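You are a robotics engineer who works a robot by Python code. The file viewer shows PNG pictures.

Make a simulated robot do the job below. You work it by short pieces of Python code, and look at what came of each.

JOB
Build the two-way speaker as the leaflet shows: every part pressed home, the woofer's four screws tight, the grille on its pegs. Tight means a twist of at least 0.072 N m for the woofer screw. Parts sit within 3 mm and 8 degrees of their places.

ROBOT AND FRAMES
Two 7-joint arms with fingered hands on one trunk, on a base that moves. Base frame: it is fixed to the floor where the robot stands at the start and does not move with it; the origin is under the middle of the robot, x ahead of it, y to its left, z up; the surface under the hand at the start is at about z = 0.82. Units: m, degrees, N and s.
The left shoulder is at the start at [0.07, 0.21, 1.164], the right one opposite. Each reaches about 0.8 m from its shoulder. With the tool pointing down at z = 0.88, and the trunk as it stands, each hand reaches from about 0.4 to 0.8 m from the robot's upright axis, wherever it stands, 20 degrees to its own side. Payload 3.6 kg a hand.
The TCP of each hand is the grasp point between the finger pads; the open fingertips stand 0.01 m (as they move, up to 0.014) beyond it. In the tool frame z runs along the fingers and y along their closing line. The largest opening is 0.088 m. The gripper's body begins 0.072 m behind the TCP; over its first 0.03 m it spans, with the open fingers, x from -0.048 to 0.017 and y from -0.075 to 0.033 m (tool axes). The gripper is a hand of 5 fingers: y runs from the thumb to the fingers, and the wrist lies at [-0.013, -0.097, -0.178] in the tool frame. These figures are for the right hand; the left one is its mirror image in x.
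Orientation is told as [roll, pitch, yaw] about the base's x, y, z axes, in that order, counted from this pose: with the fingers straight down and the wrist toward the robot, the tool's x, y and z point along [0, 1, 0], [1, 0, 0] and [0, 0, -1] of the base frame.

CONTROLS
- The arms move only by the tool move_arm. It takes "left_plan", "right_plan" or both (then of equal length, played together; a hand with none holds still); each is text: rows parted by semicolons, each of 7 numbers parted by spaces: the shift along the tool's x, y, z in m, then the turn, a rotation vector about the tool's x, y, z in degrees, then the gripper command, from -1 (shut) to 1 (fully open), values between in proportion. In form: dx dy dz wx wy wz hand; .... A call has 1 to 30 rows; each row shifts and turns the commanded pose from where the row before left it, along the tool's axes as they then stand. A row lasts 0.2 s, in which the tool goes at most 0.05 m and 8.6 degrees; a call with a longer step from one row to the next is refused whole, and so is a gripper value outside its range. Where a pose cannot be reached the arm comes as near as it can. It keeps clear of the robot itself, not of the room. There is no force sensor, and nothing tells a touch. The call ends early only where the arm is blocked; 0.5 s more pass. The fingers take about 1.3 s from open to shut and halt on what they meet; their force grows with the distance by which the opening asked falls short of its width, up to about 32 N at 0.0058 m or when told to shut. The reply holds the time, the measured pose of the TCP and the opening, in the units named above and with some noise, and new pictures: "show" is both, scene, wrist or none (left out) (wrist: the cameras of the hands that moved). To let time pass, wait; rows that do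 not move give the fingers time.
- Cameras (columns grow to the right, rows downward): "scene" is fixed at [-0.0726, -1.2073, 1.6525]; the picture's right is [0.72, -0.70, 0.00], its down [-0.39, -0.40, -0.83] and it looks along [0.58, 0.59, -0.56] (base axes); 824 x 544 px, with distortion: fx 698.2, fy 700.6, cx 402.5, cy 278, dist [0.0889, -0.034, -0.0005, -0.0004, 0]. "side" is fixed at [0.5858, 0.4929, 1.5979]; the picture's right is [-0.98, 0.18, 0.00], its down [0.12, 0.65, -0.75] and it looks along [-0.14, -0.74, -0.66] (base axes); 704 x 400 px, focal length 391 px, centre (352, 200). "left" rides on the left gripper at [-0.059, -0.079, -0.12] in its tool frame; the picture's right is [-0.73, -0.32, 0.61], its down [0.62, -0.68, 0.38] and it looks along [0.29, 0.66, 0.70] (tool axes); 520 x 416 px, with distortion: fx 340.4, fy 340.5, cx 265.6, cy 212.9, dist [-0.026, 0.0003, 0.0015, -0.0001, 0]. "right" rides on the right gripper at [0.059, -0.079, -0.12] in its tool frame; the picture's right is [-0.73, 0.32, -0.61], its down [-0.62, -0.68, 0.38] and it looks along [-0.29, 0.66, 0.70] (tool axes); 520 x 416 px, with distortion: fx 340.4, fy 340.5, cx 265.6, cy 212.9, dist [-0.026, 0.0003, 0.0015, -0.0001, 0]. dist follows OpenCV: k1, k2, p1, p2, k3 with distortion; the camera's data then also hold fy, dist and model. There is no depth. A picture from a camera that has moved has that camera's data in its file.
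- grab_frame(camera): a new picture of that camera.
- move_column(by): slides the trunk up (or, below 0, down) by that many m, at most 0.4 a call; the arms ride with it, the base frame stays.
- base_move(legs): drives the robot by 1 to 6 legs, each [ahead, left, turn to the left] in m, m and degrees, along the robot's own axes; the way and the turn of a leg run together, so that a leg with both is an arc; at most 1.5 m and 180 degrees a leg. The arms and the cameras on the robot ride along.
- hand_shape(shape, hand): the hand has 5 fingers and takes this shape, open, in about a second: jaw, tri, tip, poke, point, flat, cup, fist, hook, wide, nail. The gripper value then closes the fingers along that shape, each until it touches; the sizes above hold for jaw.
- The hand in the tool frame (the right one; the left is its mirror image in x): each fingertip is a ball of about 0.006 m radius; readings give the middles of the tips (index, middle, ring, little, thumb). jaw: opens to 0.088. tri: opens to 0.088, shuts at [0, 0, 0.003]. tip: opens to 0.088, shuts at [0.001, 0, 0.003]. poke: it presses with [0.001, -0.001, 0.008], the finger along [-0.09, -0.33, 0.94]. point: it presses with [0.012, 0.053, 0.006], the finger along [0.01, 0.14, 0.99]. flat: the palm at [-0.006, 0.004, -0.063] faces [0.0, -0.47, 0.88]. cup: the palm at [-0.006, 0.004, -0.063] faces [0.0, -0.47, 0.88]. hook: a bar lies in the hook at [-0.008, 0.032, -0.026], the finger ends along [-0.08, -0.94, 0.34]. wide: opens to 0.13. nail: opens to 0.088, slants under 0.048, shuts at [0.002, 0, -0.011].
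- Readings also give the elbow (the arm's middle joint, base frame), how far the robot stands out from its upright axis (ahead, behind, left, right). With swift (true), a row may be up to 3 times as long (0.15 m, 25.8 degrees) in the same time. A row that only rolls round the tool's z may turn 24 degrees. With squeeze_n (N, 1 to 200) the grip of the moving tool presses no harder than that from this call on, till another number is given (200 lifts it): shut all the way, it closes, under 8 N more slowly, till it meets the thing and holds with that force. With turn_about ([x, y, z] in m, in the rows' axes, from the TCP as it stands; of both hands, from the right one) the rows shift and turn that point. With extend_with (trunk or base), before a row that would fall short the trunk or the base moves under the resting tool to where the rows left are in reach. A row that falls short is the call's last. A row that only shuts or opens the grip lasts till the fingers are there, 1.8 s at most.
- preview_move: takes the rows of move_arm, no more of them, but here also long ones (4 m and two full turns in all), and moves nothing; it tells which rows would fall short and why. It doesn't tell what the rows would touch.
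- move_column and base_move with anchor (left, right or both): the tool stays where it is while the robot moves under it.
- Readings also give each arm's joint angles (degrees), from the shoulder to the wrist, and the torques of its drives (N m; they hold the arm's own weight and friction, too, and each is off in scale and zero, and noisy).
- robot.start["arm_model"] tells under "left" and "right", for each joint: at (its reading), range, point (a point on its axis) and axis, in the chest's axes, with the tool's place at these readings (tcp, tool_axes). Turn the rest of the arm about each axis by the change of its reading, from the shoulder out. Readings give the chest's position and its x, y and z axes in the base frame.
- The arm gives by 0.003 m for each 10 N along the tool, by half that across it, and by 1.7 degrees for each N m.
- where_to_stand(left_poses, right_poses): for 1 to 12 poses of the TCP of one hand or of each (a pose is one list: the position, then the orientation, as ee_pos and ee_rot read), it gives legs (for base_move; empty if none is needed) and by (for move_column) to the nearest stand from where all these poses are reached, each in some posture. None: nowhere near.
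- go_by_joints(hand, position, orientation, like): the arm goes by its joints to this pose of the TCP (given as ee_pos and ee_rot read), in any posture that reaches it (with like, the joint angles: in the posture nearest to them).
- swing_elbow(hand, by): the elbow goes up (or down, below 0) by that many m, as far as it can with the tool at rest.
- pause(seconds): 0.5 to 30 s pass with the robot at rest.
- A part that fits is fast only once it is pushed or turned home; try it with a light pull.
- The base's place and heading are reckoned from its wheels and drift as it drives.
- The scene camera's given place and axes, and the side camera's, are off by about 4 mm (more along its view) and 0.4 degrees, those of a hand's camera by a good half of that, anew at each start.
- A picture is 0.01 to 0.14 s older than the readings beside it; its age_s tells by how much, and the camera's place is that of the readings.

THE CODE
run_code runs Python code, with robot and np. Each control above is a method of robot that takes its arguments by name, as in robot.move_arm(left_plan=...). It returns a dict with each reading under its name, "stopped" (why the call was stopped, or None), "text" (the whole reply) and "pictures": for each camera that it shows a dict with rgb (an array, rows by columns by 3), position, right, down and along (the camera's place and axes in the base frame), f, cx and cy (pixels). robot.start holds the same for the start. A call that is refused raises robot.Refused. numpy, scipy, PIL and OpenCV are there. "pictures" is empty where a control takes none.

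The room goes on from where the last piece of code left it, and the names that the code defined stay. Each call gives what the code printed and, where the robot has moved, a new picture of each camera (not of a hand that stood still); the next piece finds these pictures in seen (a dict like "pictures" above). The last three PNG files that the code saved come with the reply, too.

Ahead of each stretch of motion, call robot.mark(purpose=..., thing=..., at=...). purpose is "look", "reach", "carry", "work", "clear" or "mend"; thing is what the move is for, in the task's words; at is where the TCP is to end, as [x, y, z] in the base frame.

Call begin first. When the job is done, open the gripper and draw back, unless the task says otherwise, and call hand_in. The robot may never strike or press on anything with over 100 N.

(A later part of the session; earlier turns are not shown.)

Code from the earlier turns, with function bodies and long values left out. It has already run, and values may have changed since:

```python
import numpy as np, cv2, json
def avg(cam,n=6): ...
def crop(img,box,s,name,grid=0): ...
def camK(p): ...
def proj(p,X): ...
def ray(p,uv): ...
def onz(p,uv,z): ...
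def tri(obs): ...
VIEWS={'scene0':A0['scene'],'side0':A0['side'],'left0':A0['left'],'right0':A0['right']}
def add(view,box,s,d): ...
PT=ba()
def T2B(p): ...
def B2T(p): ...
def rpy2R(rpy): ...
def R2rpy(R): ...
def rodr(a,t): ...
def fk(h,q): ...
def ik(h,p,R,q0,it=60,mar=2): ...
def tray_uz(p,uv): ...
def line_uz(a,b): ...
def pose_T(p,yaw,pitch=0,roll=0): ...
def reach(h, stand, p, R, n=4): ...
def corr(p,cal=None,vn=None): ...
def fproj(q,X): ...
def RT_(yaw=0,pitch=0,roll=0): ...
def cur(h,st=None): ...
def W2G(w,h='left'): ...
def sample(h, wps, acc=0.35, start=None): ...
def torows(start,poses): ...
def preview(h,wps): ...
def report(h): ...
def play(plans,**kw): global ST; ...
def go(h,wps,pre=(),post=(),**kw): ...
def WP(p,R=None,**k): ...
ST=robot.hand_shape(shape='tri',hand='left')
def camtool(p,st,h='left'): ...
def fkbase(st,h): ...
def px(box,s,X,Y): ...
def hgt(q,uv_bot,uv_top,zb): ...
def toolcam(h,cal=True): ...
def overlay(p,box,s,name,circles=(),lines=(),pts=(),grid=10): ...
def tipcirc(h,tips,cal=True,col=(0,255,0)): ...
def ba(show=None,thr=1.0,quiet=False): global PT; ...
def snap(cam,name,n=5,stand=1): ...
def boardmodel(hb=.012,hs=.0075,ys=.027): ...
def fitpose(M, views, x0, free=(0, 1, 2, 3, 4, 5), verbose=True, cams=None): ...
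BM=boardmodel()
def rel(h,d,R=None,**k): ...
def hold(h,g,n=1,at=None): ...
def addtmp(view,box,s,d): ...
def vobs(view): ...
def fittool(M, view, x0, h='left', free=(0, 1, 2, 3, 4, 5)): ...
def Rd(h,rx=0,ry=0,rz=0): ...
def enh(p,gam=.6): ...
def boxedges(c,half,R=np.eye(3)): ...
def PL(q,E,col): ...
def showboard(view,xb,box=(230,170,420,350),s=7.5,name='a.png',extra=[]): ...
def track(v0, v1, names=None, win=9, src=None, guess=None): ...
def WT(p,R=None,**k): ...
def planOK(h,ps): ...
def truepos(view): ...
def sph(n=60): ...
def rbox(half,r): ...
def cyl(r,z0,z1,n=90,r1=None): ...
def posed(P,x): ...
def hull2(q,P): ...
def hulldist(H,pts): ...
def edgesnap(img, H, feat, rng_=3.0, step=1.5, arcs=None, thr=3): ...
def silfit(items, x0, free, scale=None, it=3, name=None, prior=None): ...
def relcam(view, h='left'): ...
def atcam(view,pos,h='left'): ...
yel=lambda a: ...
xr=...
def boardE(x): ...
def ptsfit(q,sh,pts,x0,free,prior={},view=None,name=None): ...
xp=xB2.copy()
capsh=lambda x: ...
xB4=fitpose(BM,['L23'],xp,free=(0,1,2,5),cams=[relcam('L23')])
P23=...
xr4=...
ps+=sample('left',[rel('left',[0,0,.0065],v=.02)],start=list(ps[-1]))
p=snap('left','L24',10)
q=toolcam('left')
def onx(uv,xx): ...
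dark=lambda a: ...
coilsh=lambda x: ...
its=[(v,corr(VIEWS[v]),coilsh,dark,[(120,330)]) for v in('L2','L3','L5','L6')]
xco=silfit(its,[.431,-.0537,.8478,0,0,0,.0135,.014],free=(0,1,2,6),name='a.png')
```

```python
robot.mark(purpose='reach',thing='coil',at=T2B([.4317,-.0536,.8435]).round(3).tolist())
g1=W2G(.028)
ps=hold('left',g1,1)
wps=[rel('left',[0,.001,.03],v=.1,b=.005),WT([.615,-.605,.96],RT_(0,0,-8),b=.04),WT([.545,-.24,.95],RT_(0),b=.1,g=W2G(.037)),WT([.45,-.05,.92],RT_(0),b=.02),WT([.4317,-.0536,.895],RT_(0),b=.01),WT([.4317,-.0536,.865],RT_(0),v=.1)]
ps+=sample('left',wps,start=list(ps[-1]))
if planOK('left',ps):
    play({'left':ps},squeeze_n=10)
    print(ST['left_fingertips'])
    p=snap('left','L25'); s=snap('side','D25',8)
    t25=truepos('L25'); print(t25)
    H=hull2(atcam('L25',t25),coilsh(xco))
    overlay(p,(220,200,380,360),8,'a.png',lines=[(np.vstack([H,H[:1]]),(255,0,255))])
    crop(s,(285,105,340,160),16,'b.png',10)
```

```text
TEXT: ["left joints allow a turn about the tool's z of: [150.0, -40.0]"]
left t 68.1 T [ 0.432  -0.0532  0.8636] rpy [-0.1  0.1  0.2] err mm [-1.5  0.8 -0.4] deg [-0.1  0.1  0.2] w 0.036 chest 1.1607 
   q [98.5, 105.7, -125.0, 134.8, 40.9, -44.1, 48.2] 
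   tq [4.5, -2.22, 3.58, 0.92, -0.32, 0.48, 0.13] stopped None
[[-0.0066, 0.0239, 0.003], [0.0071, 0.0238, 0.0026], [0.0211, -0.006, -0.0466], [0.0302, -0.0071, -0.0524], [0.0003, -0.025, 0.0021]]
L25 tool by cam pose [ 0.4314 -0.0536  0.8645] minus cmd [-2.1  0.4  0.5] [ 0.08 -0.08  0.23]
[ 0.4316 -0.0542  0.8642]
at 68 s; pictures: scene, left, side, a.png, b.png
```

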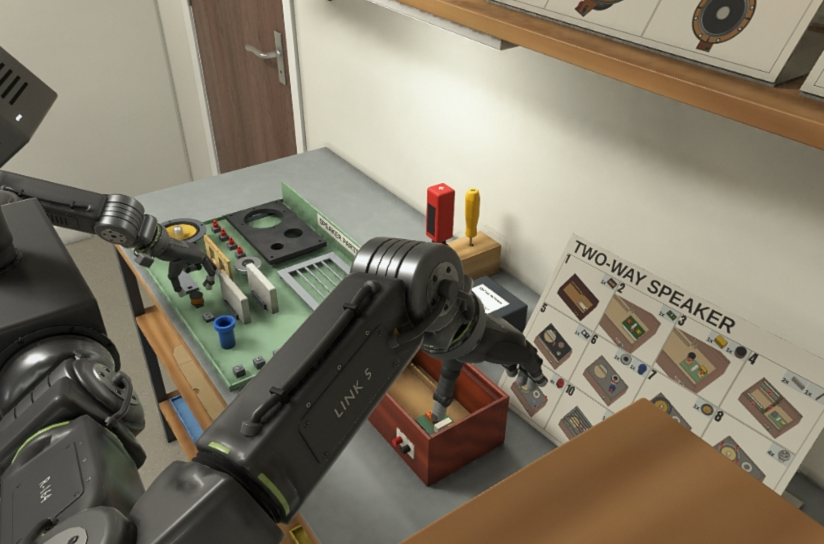

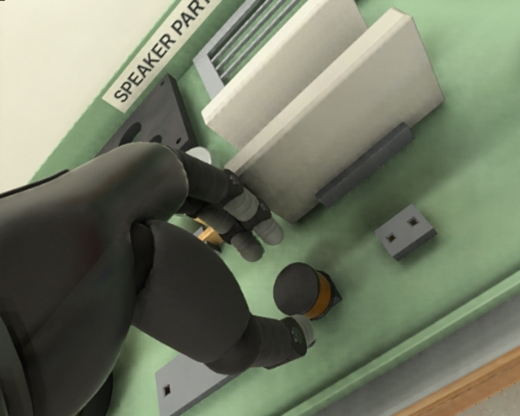

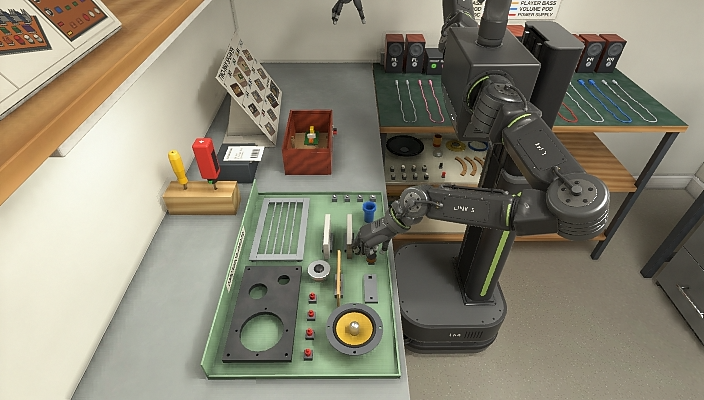

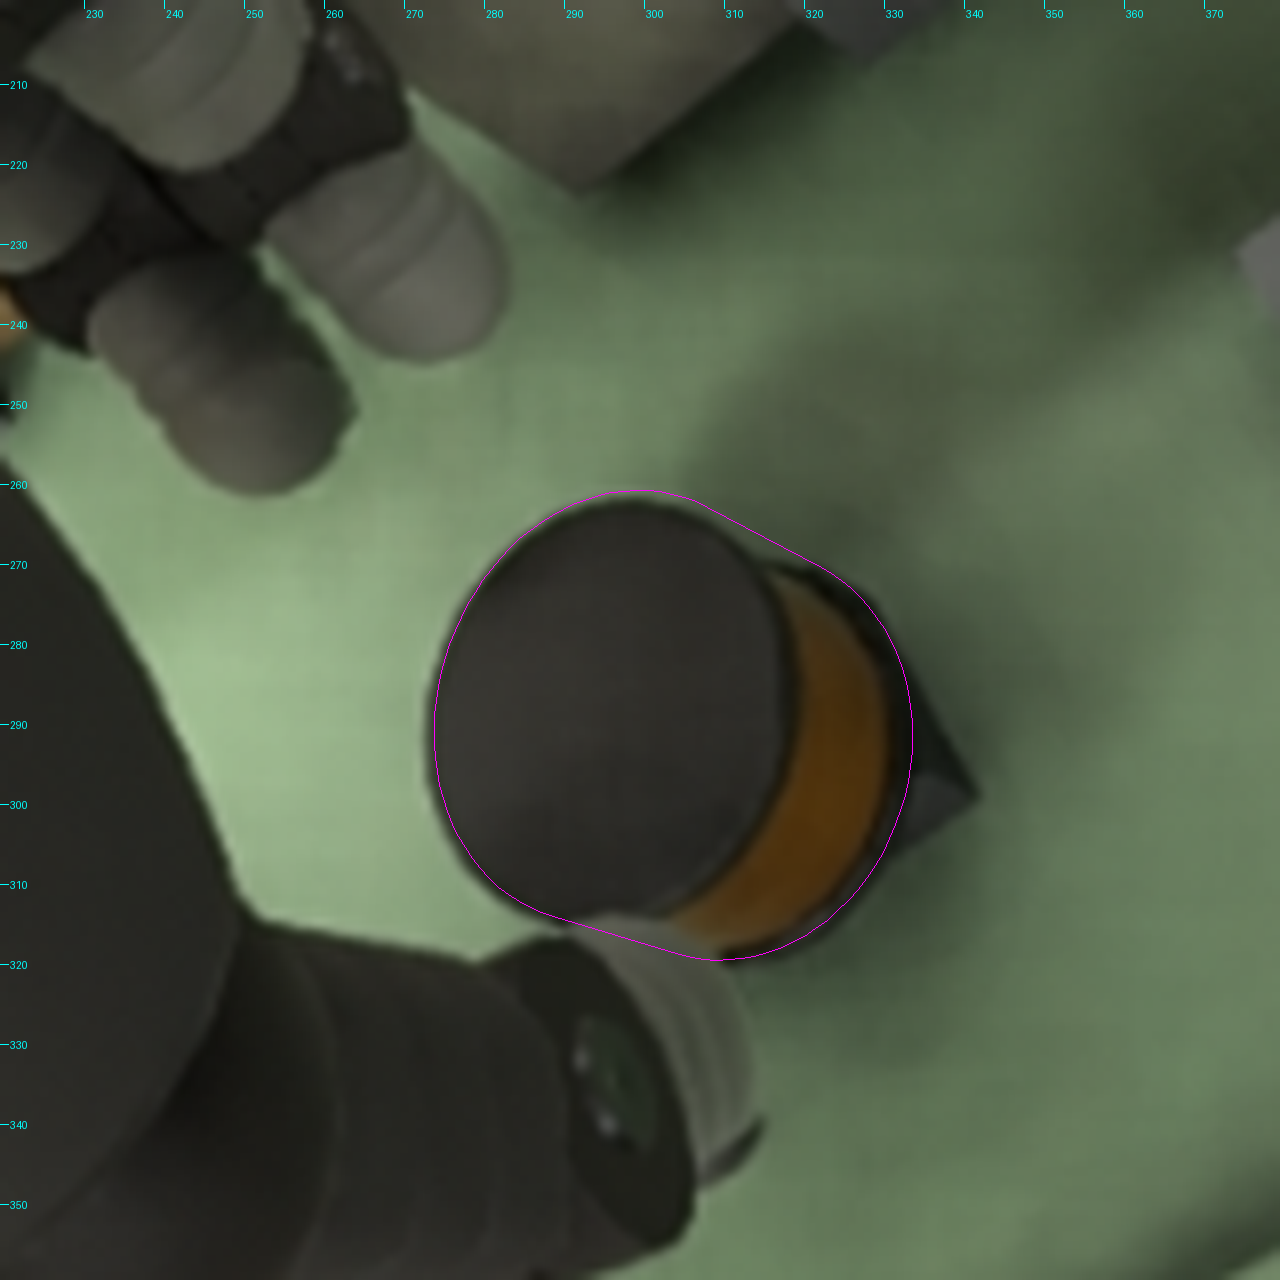

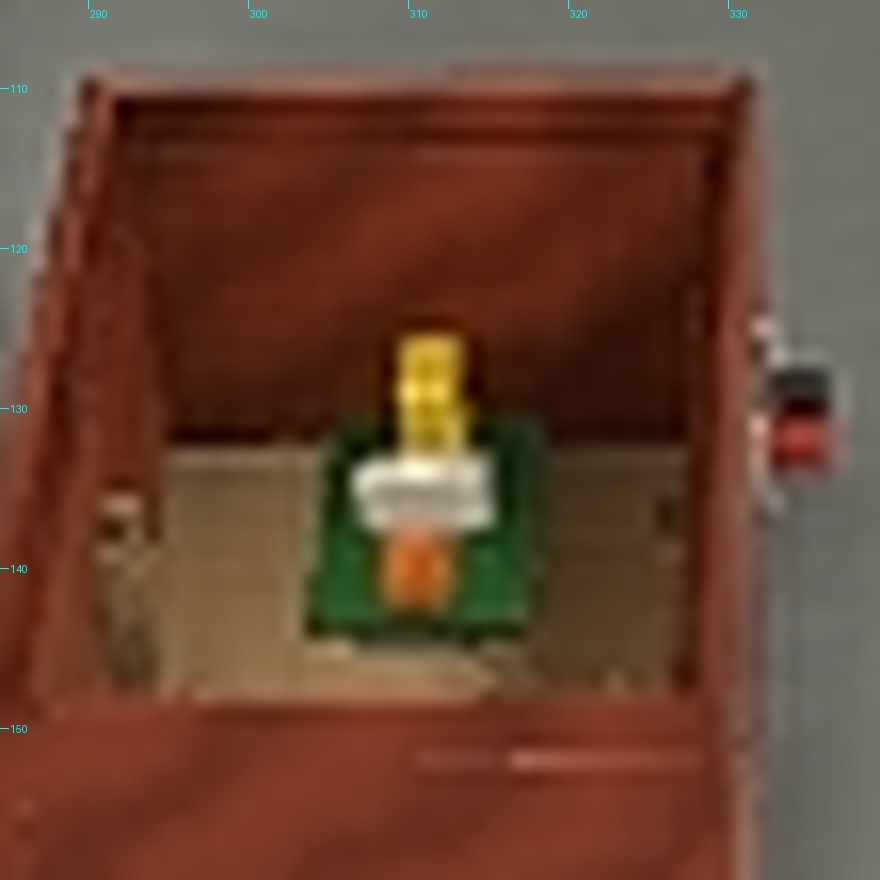

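```python
xr=silfit([('L25',relcam('L25'),coilsh,dark,[(130,300),(320,345),(40,70)])],[0,.0006,-.0175,0,0,0,.013,.0145],free=(0,1,2,7),name='b.png',prior={2:(-.0175,.0006)})
ps=sample('left',[rel('left',[xr[0]-.0002,xr[1],xr[2]-.0035],v=.05)])
play({'left':ps+hold('left',-1,1,ps[-1])},squeeze_n=10)
print(ST['left_fingertips'])
p=snap('left','L26')
xq=xr.copy(); xq[:3]=[.0002,0,.0035]
H=hull2(relcam('L26'),coilsh(xq))
overlay(enh(p,.7),(215,210,345,340),9,'a.png',lines=[(np.vstack([H,H[:1]]),(255,0,255))])
```

```text
fit [ 0.0005  0.0013 -0.018 ] [0. 0. 0.] [0.013  0.0162] n 80 med 0.12 sd [0.48 0.36 0.7  0.53]
TEXT: ["left joints allow a turn about the tool's z of: [20.0, -50.0]"]
left t 70.7 T [ 0.4317 -0.052   0.8437] rpy [-0.1  0.   0.2] err mm [-2.1  0.6  1.2] deg [-0.1 -0.   0.2] w 0.0177 chest 1.1644 
   q [93.1, 102.7, -125.4, 132.4, 34.1, -39.9, 54.7] 
   tq [3.72, -0.41, 3.77, 1.39, -0.11, 0.31, 0.06] stopped None
[[-0.0067, 0.0163, 0.0045], [0.0076, 0.0142, 0.0029], [0.0214, -0.0069, -0.0501], [0.0306, -0.0072, -0.0552], [0.0003, -0.0165, 0.0028]]
L26 tool by cam pose [ 0.4319 -0.0512  0.8433] minus cmd [-1.9  1.5  0.7] [-0.04 -0.15  0.13]
at 71 s; pictures: scene, left, side, b.png, a.png
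```

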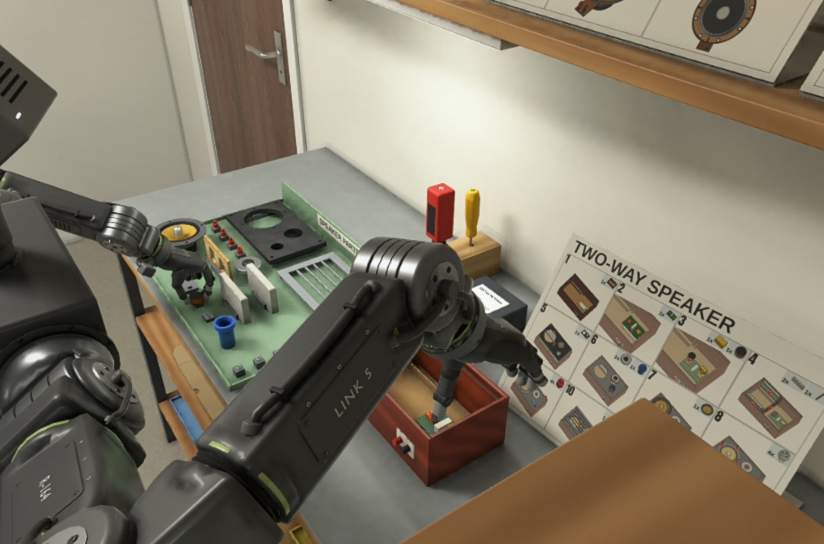

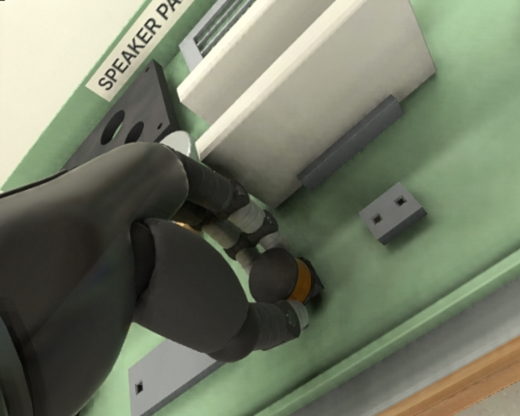

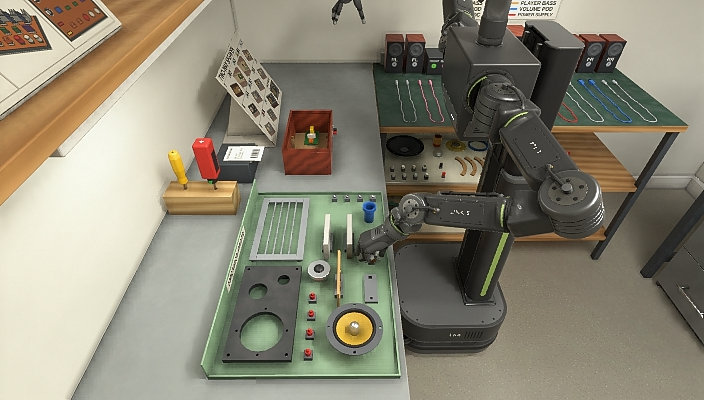

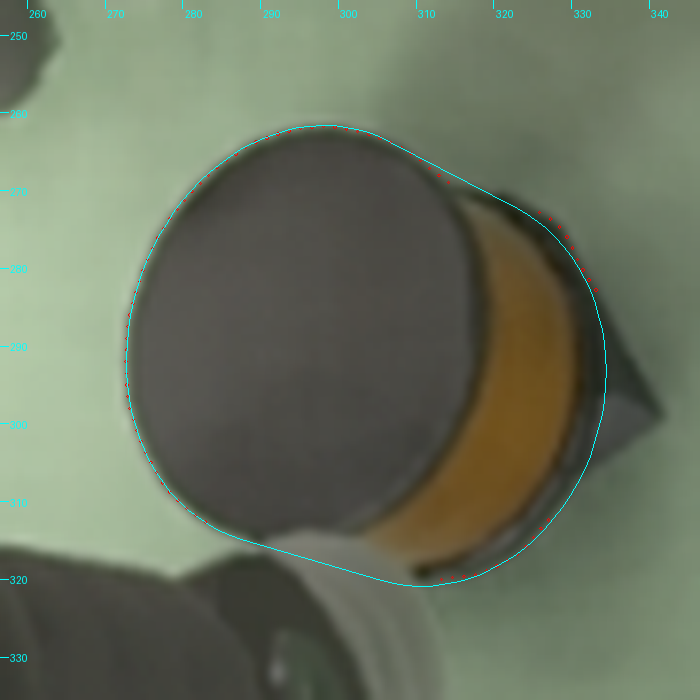

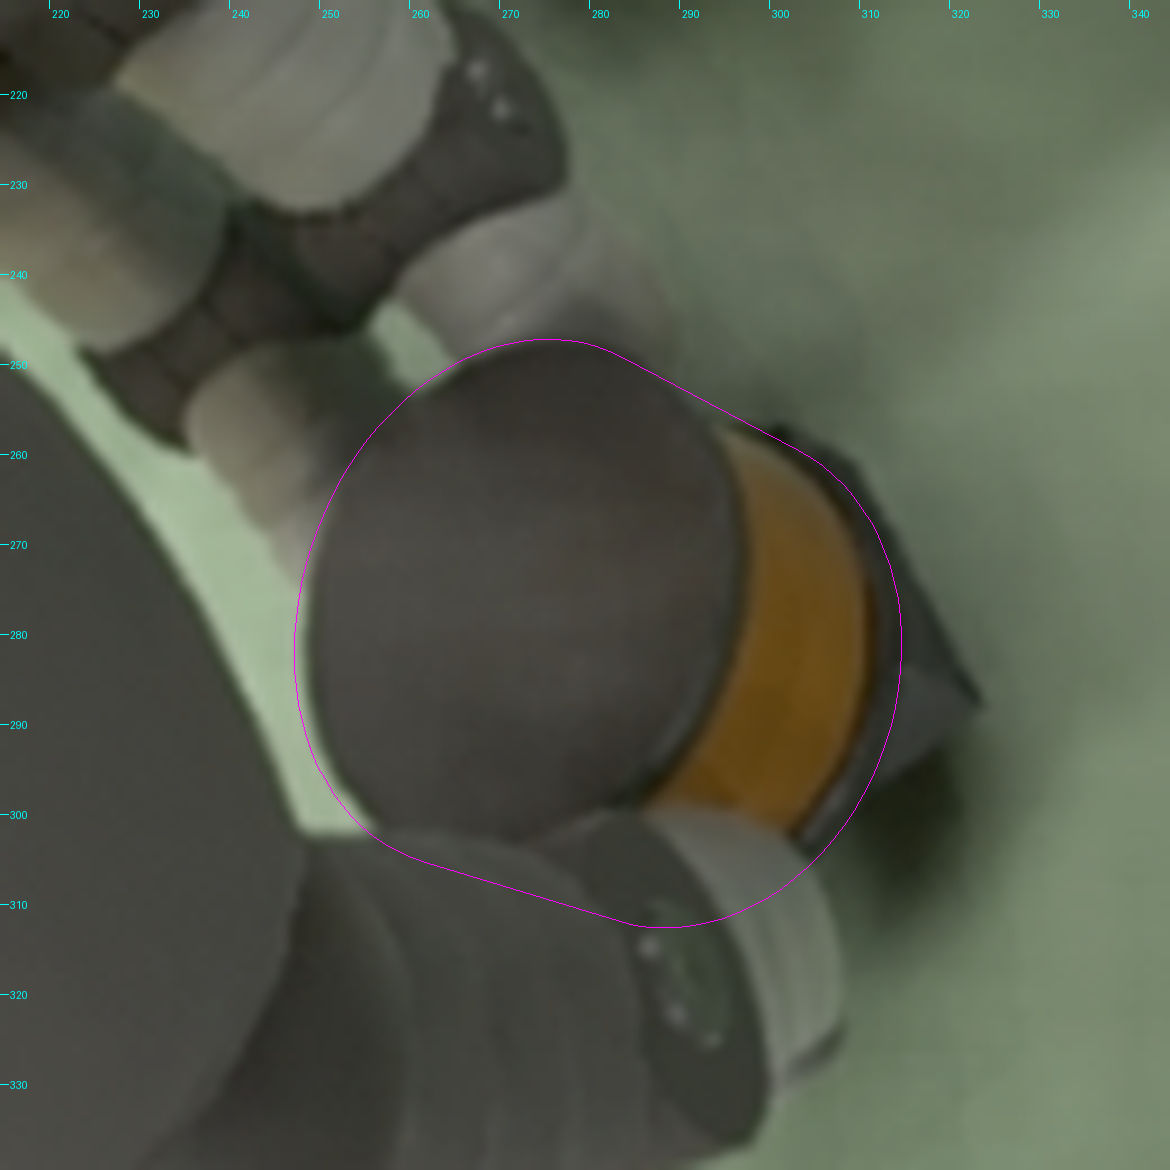

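```python
robot.mark(purpose='carry',thing='coil',at=T2B([.621,-.579,.862]).round(3).tolist())
wps=[rel('left',[0,0,.02],v=.05,b=.005),WT([.432,-.052,.90],RT_(0),b=.02),WT([.465,-.06,.93],b=.02),WT([.55,-.24,.96],b=.1),WT([.615,-.52,.965],b=.04),WT([.621,-.579,.945],RT_(.5),b=.01),WT([.621,-.579,.915],v=.08)]
ps=sample('left',wps)
if planOK('left',ps):
    play({'left':ps})
    print(ST['left_fingertips'])
    p=snap('left','L27')
    crop(enh(p,.7),(235,215,445,385),7,'a.png',10)
```

```text
TEXT: ["left joints allow a turn about the tool's z of: [110.0, -30.0]"]
left t 76.3 T [ 0.6208 -0.5781  0.9139] rpy [0.  0.  0.2] err mm [-2.   1.3 -0.1] deg [ 0.   0.  -0.3] w 0.0171 chest 1.164 
   q [87.2, -8.0, -100.0, 72.8, 52.3, -76.4, 89.0] 
   tq [19.28, -0.32, 4.56, -0.13, -0.56, 0.0, 0.12] stopped None
[[-0.0066, 0.0147, 0.0041], [0.0068, 0.0125, 0.0033], [0.0204, -0.0037, -0.0552], [0.031, -0.0049, -0.0598], [-0.0008, -0.0174, 0.0018]]
L27 tool by cam pose [ 0.6187 -0.5793  0.914 ] minus cmd [-4.1  0.1 -0. ] [ 0.08 -0.   -0.27]
at 76 s; pictures: scene, left, side, a.png
```

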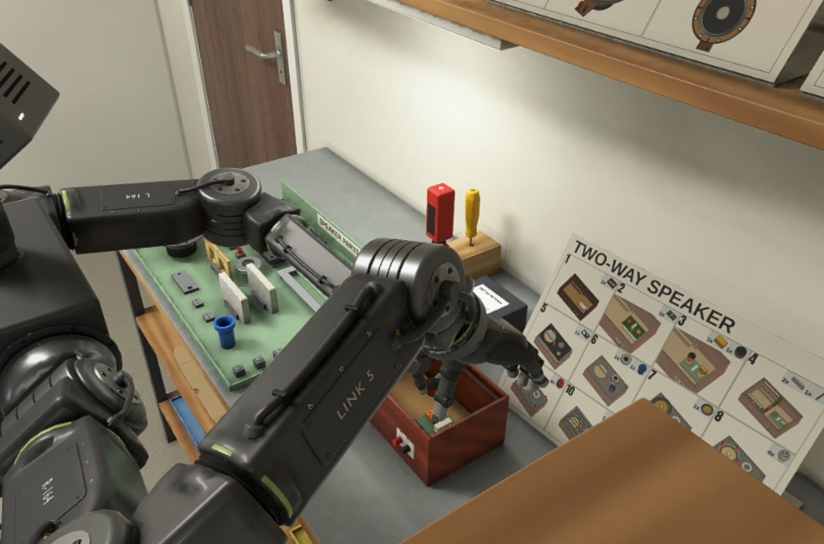

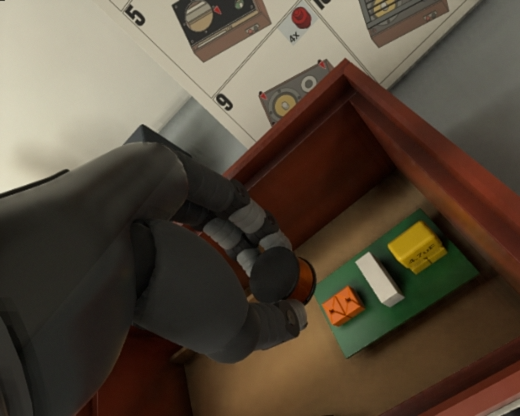

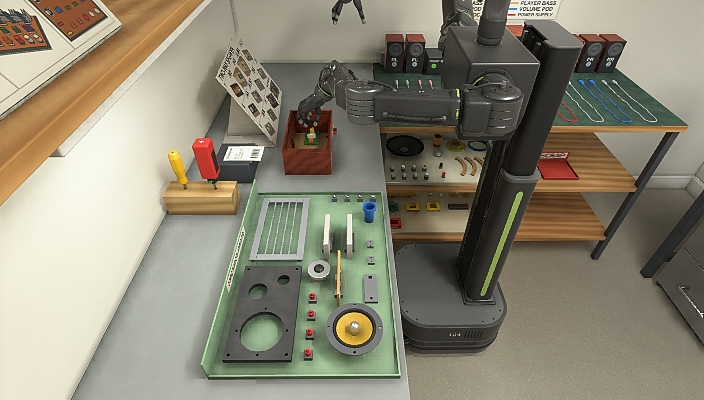

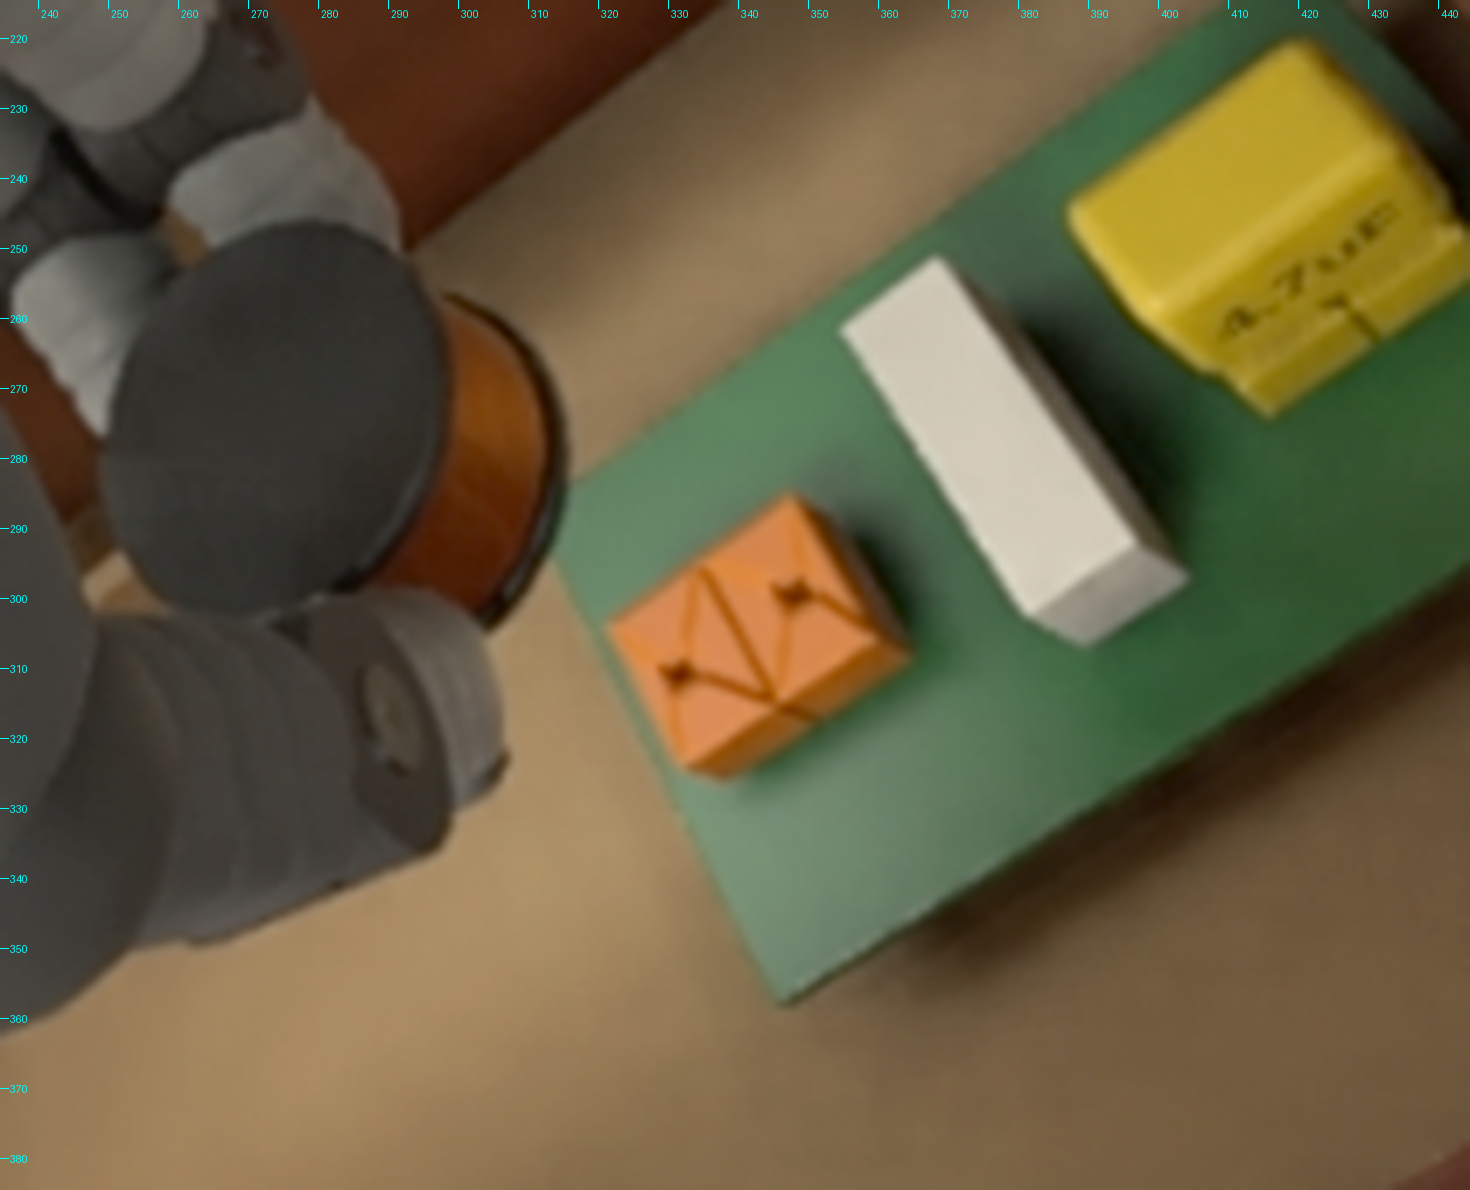

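```python
addtmp('L27',(235,215),7,dict(xo_mp=(778,1002),oh_m=(791,594),oh_p=(677,676),os_pm=(793,491),os_pp=(604,627),os_mp=(683,769),os_mm=(879,634),osb_mm=(915,655),osb_mp=(727,782),wb_pm=(937,255),wb_pp=(838,329),wb_mp=(1028,617),wb_mm=(1136,541),wbb_mm=(1191,578),wbb_mp=(1084,649),ysb_mp=(1270,418)))
xB=fitpose(BM,['L27'],[0,-.027,-.07,0,0,0],free=(0,1,2,5),cams=[relcam('L27')])
osock=posed(np.array([[0,.027,.0075]]),xB)[0]; print('socket rel',osock)
c0=posed(np.array([[0,-.027,.0075+.0079]]),xB)[0]
xcap=silfit([('L27',relcam('L27'),capsh,yel,[(150,330)])],np.r_[c0,0,0,xB[5]],free=(2,)); print('cap above nominal seat (mm)',(xcap[2]-c0[2])*1000)
coilsh=lambda x:posed(cyl(.013,-x[7],0),x)
Pc=[px((235,215),7,*a) for a in[(98,470),(110,405),(150,312),(210,255),(310,218),(380,238),(490,310),(535,362),(560,420),(569,480),(555,550),(525,603),(495,632),(112,540),(160,602)]]
xr=ptsfit(relcam('L27'),coilsh,Pc,[0,0,.003,0,0,0,.013,.016],(0,1,2,3,4,7),prior={0:(-.0004,.0003),3:(0,2),4:(0,2),7:(.016,.0005)},view='L27',name='a.png')
print('bottom',posed(np.array([[0,0,-xr[7]],[0,0,-xr[7]-.007]]),xr))
```

```text
['L27'] pose [ 0.0012 -0.0266 -0.0722] [0.   0.   0.96] rms 0.4 sd [0.27 0.17 0.66 0.21] []
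socket rel [ 0.0007  0.0004 -0.0647]
fit [ 0.0016 -0.0536 -0.0568] [0. 0. 1.] [] n 49 med 0.16 sd [0.13]
cap above nominal seat (mm) 0.017440607848265288
fit [-0.3 -1.7  4. ] [3.5 0.7 0. ] [0.013  0.0154] res [ 0.1 -0.5 -0.  -0.3  0.3  0.3  0.5 -0.8 -0.8 -0.1  0.3  0.2 -0.3  0.1 -0.1] sd [0.29 0.3  0.52 1.69 1.79 0.36]
bottom [[-0.0005 -0.0008 -0.0113]
 [-0.0006 -0.0004 -0.0183]]
at 76 s; pictures: a.png
```

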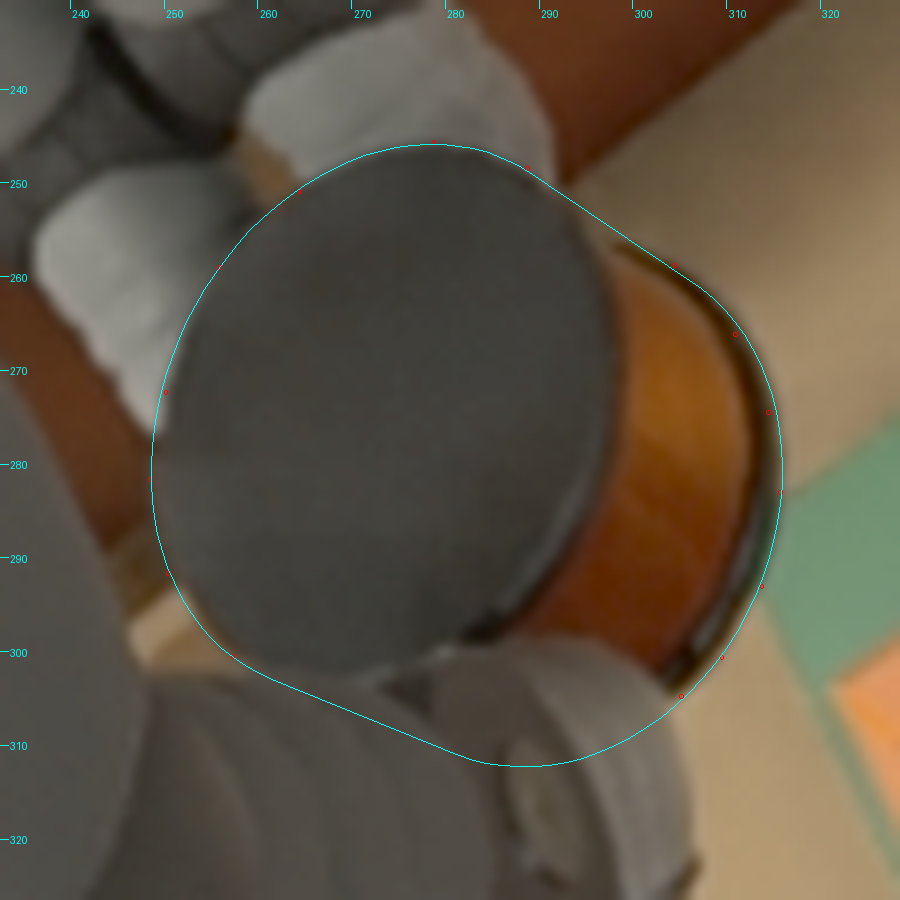

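```python
Rn=Rd('left',-3,0,.5)
d=np.array([.0009,.0017,-.0415])
go('left',[rel('left',d*[1,1,.4],Rn,v=.07,b=.005),rel('left',d,Rn,v=.07)])
print(ST['left_fingertips'])
p=snap('left','L28')
crop(enh(p,.6),(235,205,445,375),7,'a.png',10)
```

```text
TEXT: ["left joints allow a turn about the tool's z of: [110.0, -30.0]"]
left t 77.5 T [ 0.6214 -0.5757  0.8726] rpy [-2.9  0.   1. ] err mm [-2.3  2.   0.1] deg [ 0.1 -0.   0. ] w 0.0171 chest 1.164 
   q [80.2, -6.6, -99.2, 72.1, 45.2, -73.6, 90.9] 
   tq [18.43, -2.18, 4.2, 0.13, -0.53, 0.15, 0.05] stopped None
[[-0.0066, 0.0147, 0.0041], [0.0068, 0.0125, 0.0033], [0.0204, -0.0037, -0.0552], [0.031, -0.0049, -0.0598], [-0.0008, -0.0174, 0.0018]]
L28 tool by cam pose [ 0.6228 -0.5757  0.8733] minus cmd [-0.9  2.   0.8] [ 0.23 -0.08  0.1 ]
at 78 s; pictures: scene, left, side, a.png
```

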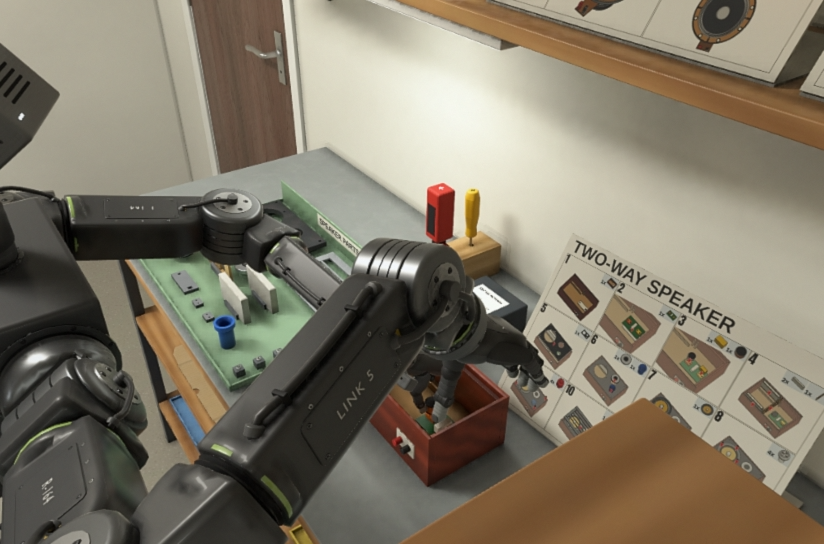

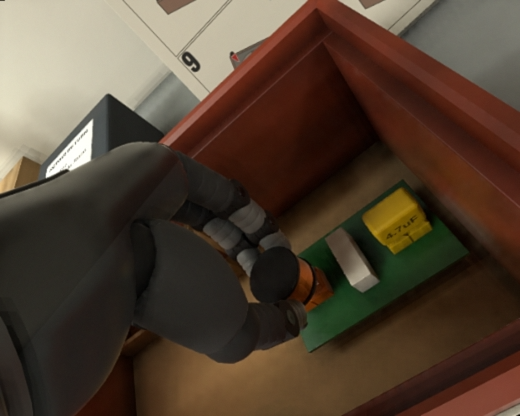

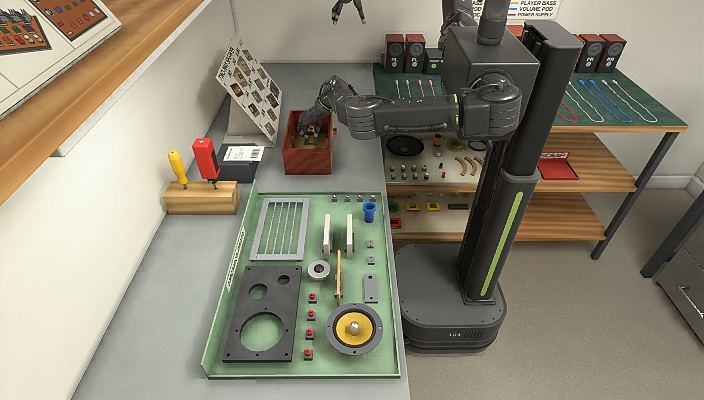

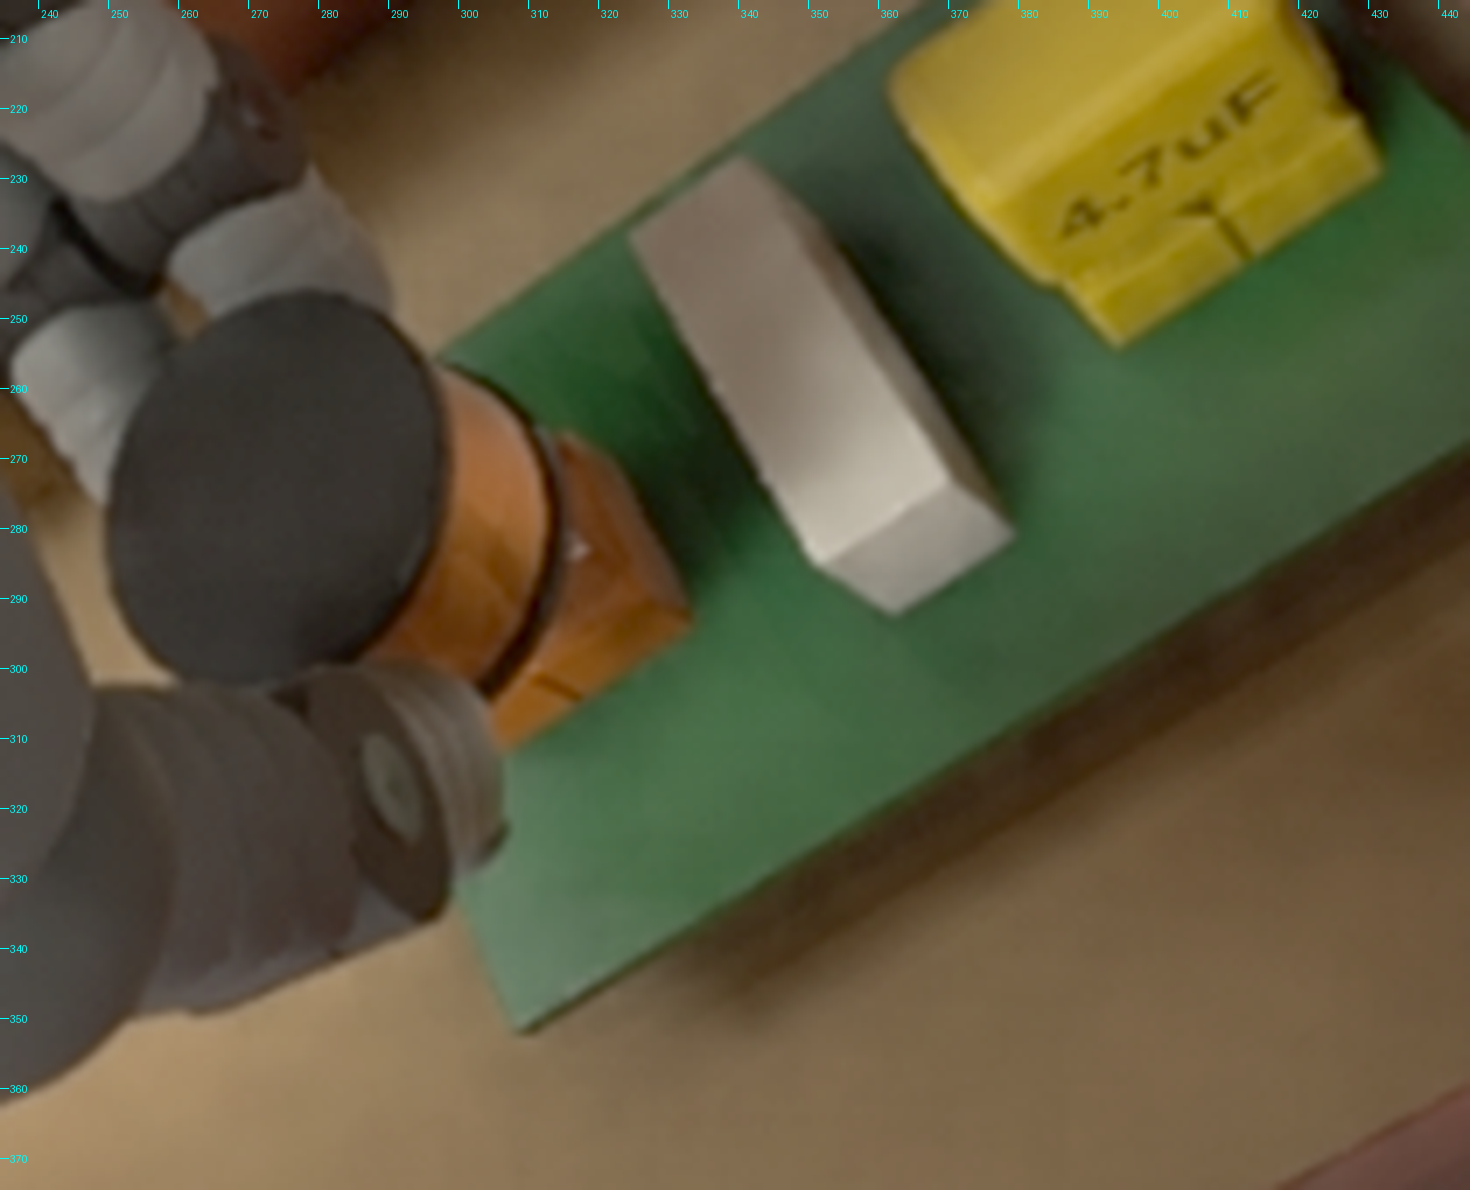

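```python
addtmp('L28',(235,205),7,dict(xo_mp=(516,1029),oh_m=(570,546),os_pm=(567,427),osb_mm=(696,624),wb_pm=(742,152),wb_pp=(625,236),wb_mp=(818,565),wb_mm=(948,480),wbb_mm=(1018,537),wbb_mp=(892,617),ysb_mp=(1117,351),ysb_mm=(1384,170)))
xB=fitpose(BM,['L28'],[0,-.027,-.03,0,0,0],free=(0,1,2,5),cams=[relcam('L28')])
osock=posed(np.array([[0,.027,.0075]]),xB)[0]; print('socket rel',osock)
Pc=[px((235,205),7,*a) for a in[(105,530),(114,470),(150,388),(215,322),(310,290),(380,310),(485,378),(535,428),(557,490),(566,545),(553,615),(523,672),(495,700),(118,610),(165,672)]]
xr=ptsfit(relcam('L28'),coilsh,Pc,[0,0,.003,0,0,0,.013,.0154],(0,1,2,3,4),prior={0:(-.0004,.0003),3:(0,2),4:(0,2)})
tip=posed(np.array([[0,0,-xr[7]],[0,0,-xr[7]-.007]]),xr); print(tip)
d=osock-tip[1]; print('move',d)
if np.abs(d[:2]).max()<.003:
    go('left',[rel('left',[d[0],d[1],-.002],v=.02,b=.001),rel('left',[d[0],d[1],d[2]-.004],v=.012)])
    print(ST['left_fingertips'])
    p=snap('left','L29')
    crop(enh(p,.6),(235,205,445,375),7,'a.png',10)
```

```text
['L28'] pose [ 0.0002 -0.0292 -0.0312] [0.   0.   0.36] rms 0.54 sd [0.29 0.14 0.62 0.26] [('xo_mp', [-1.0, 0.2]), ('oh_m', [-1.4, -0.5])]
socket rel [ 0.0001 -0.0022 -0.0237]
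fit [ 0.2 -1.2  2.8] [ 1.1 -0.9  0. ] [0.013  0.0154] res [-0.4 -0.5 -0.3 -0.1  0.3  0.1  0.3 -0.3 -1.1 -0.5 -0.2  0.1 -0.2 -0.   0. ] sd [0.42 0.31 0.58 1.37 1.89]
[[ 0.0004 -0.0009 -0.0126]
 [ 0.0005 -0.0008 -0.0196]]
move [-0.0005 -0.0014 -0.0041]
TEXT: ["left joints allow a turn about the tool's z of: [110.0, -30.0]"]
left t 78.7 T [ 0.6214 -0.5777  0.8677] rpy [-2.9 -0.1  1.1] err mm [-1.8  1.4  3.3] deg [ 0.1 -0.1  0.1] w 0.0174 chest 1.1645 
   q [78.2, -6.9, -98.1, 71.3, 43.0, -73.9, 90.3] 
   tq [14.92, -1.85, 3.2, 0.74, 0.25, -0.17, -0.05] stopped None
[[-0.0066, 0.0147, 0.0041], [0.0068, 0.0125, 0.0033], [0.0204, -0.0037, -0.0552], [0.031, -0.0049, -0.0598], [0.0013, -0.0171, 0.0023]]
L29 tool by cam pose [ 0.621  -0.5777  0.868 ] minus cmd [-2.2  1.4  3.7] [ 0.25 -0.27  0.05]
at 79 s; pictures: scene, left, side, a.png
```

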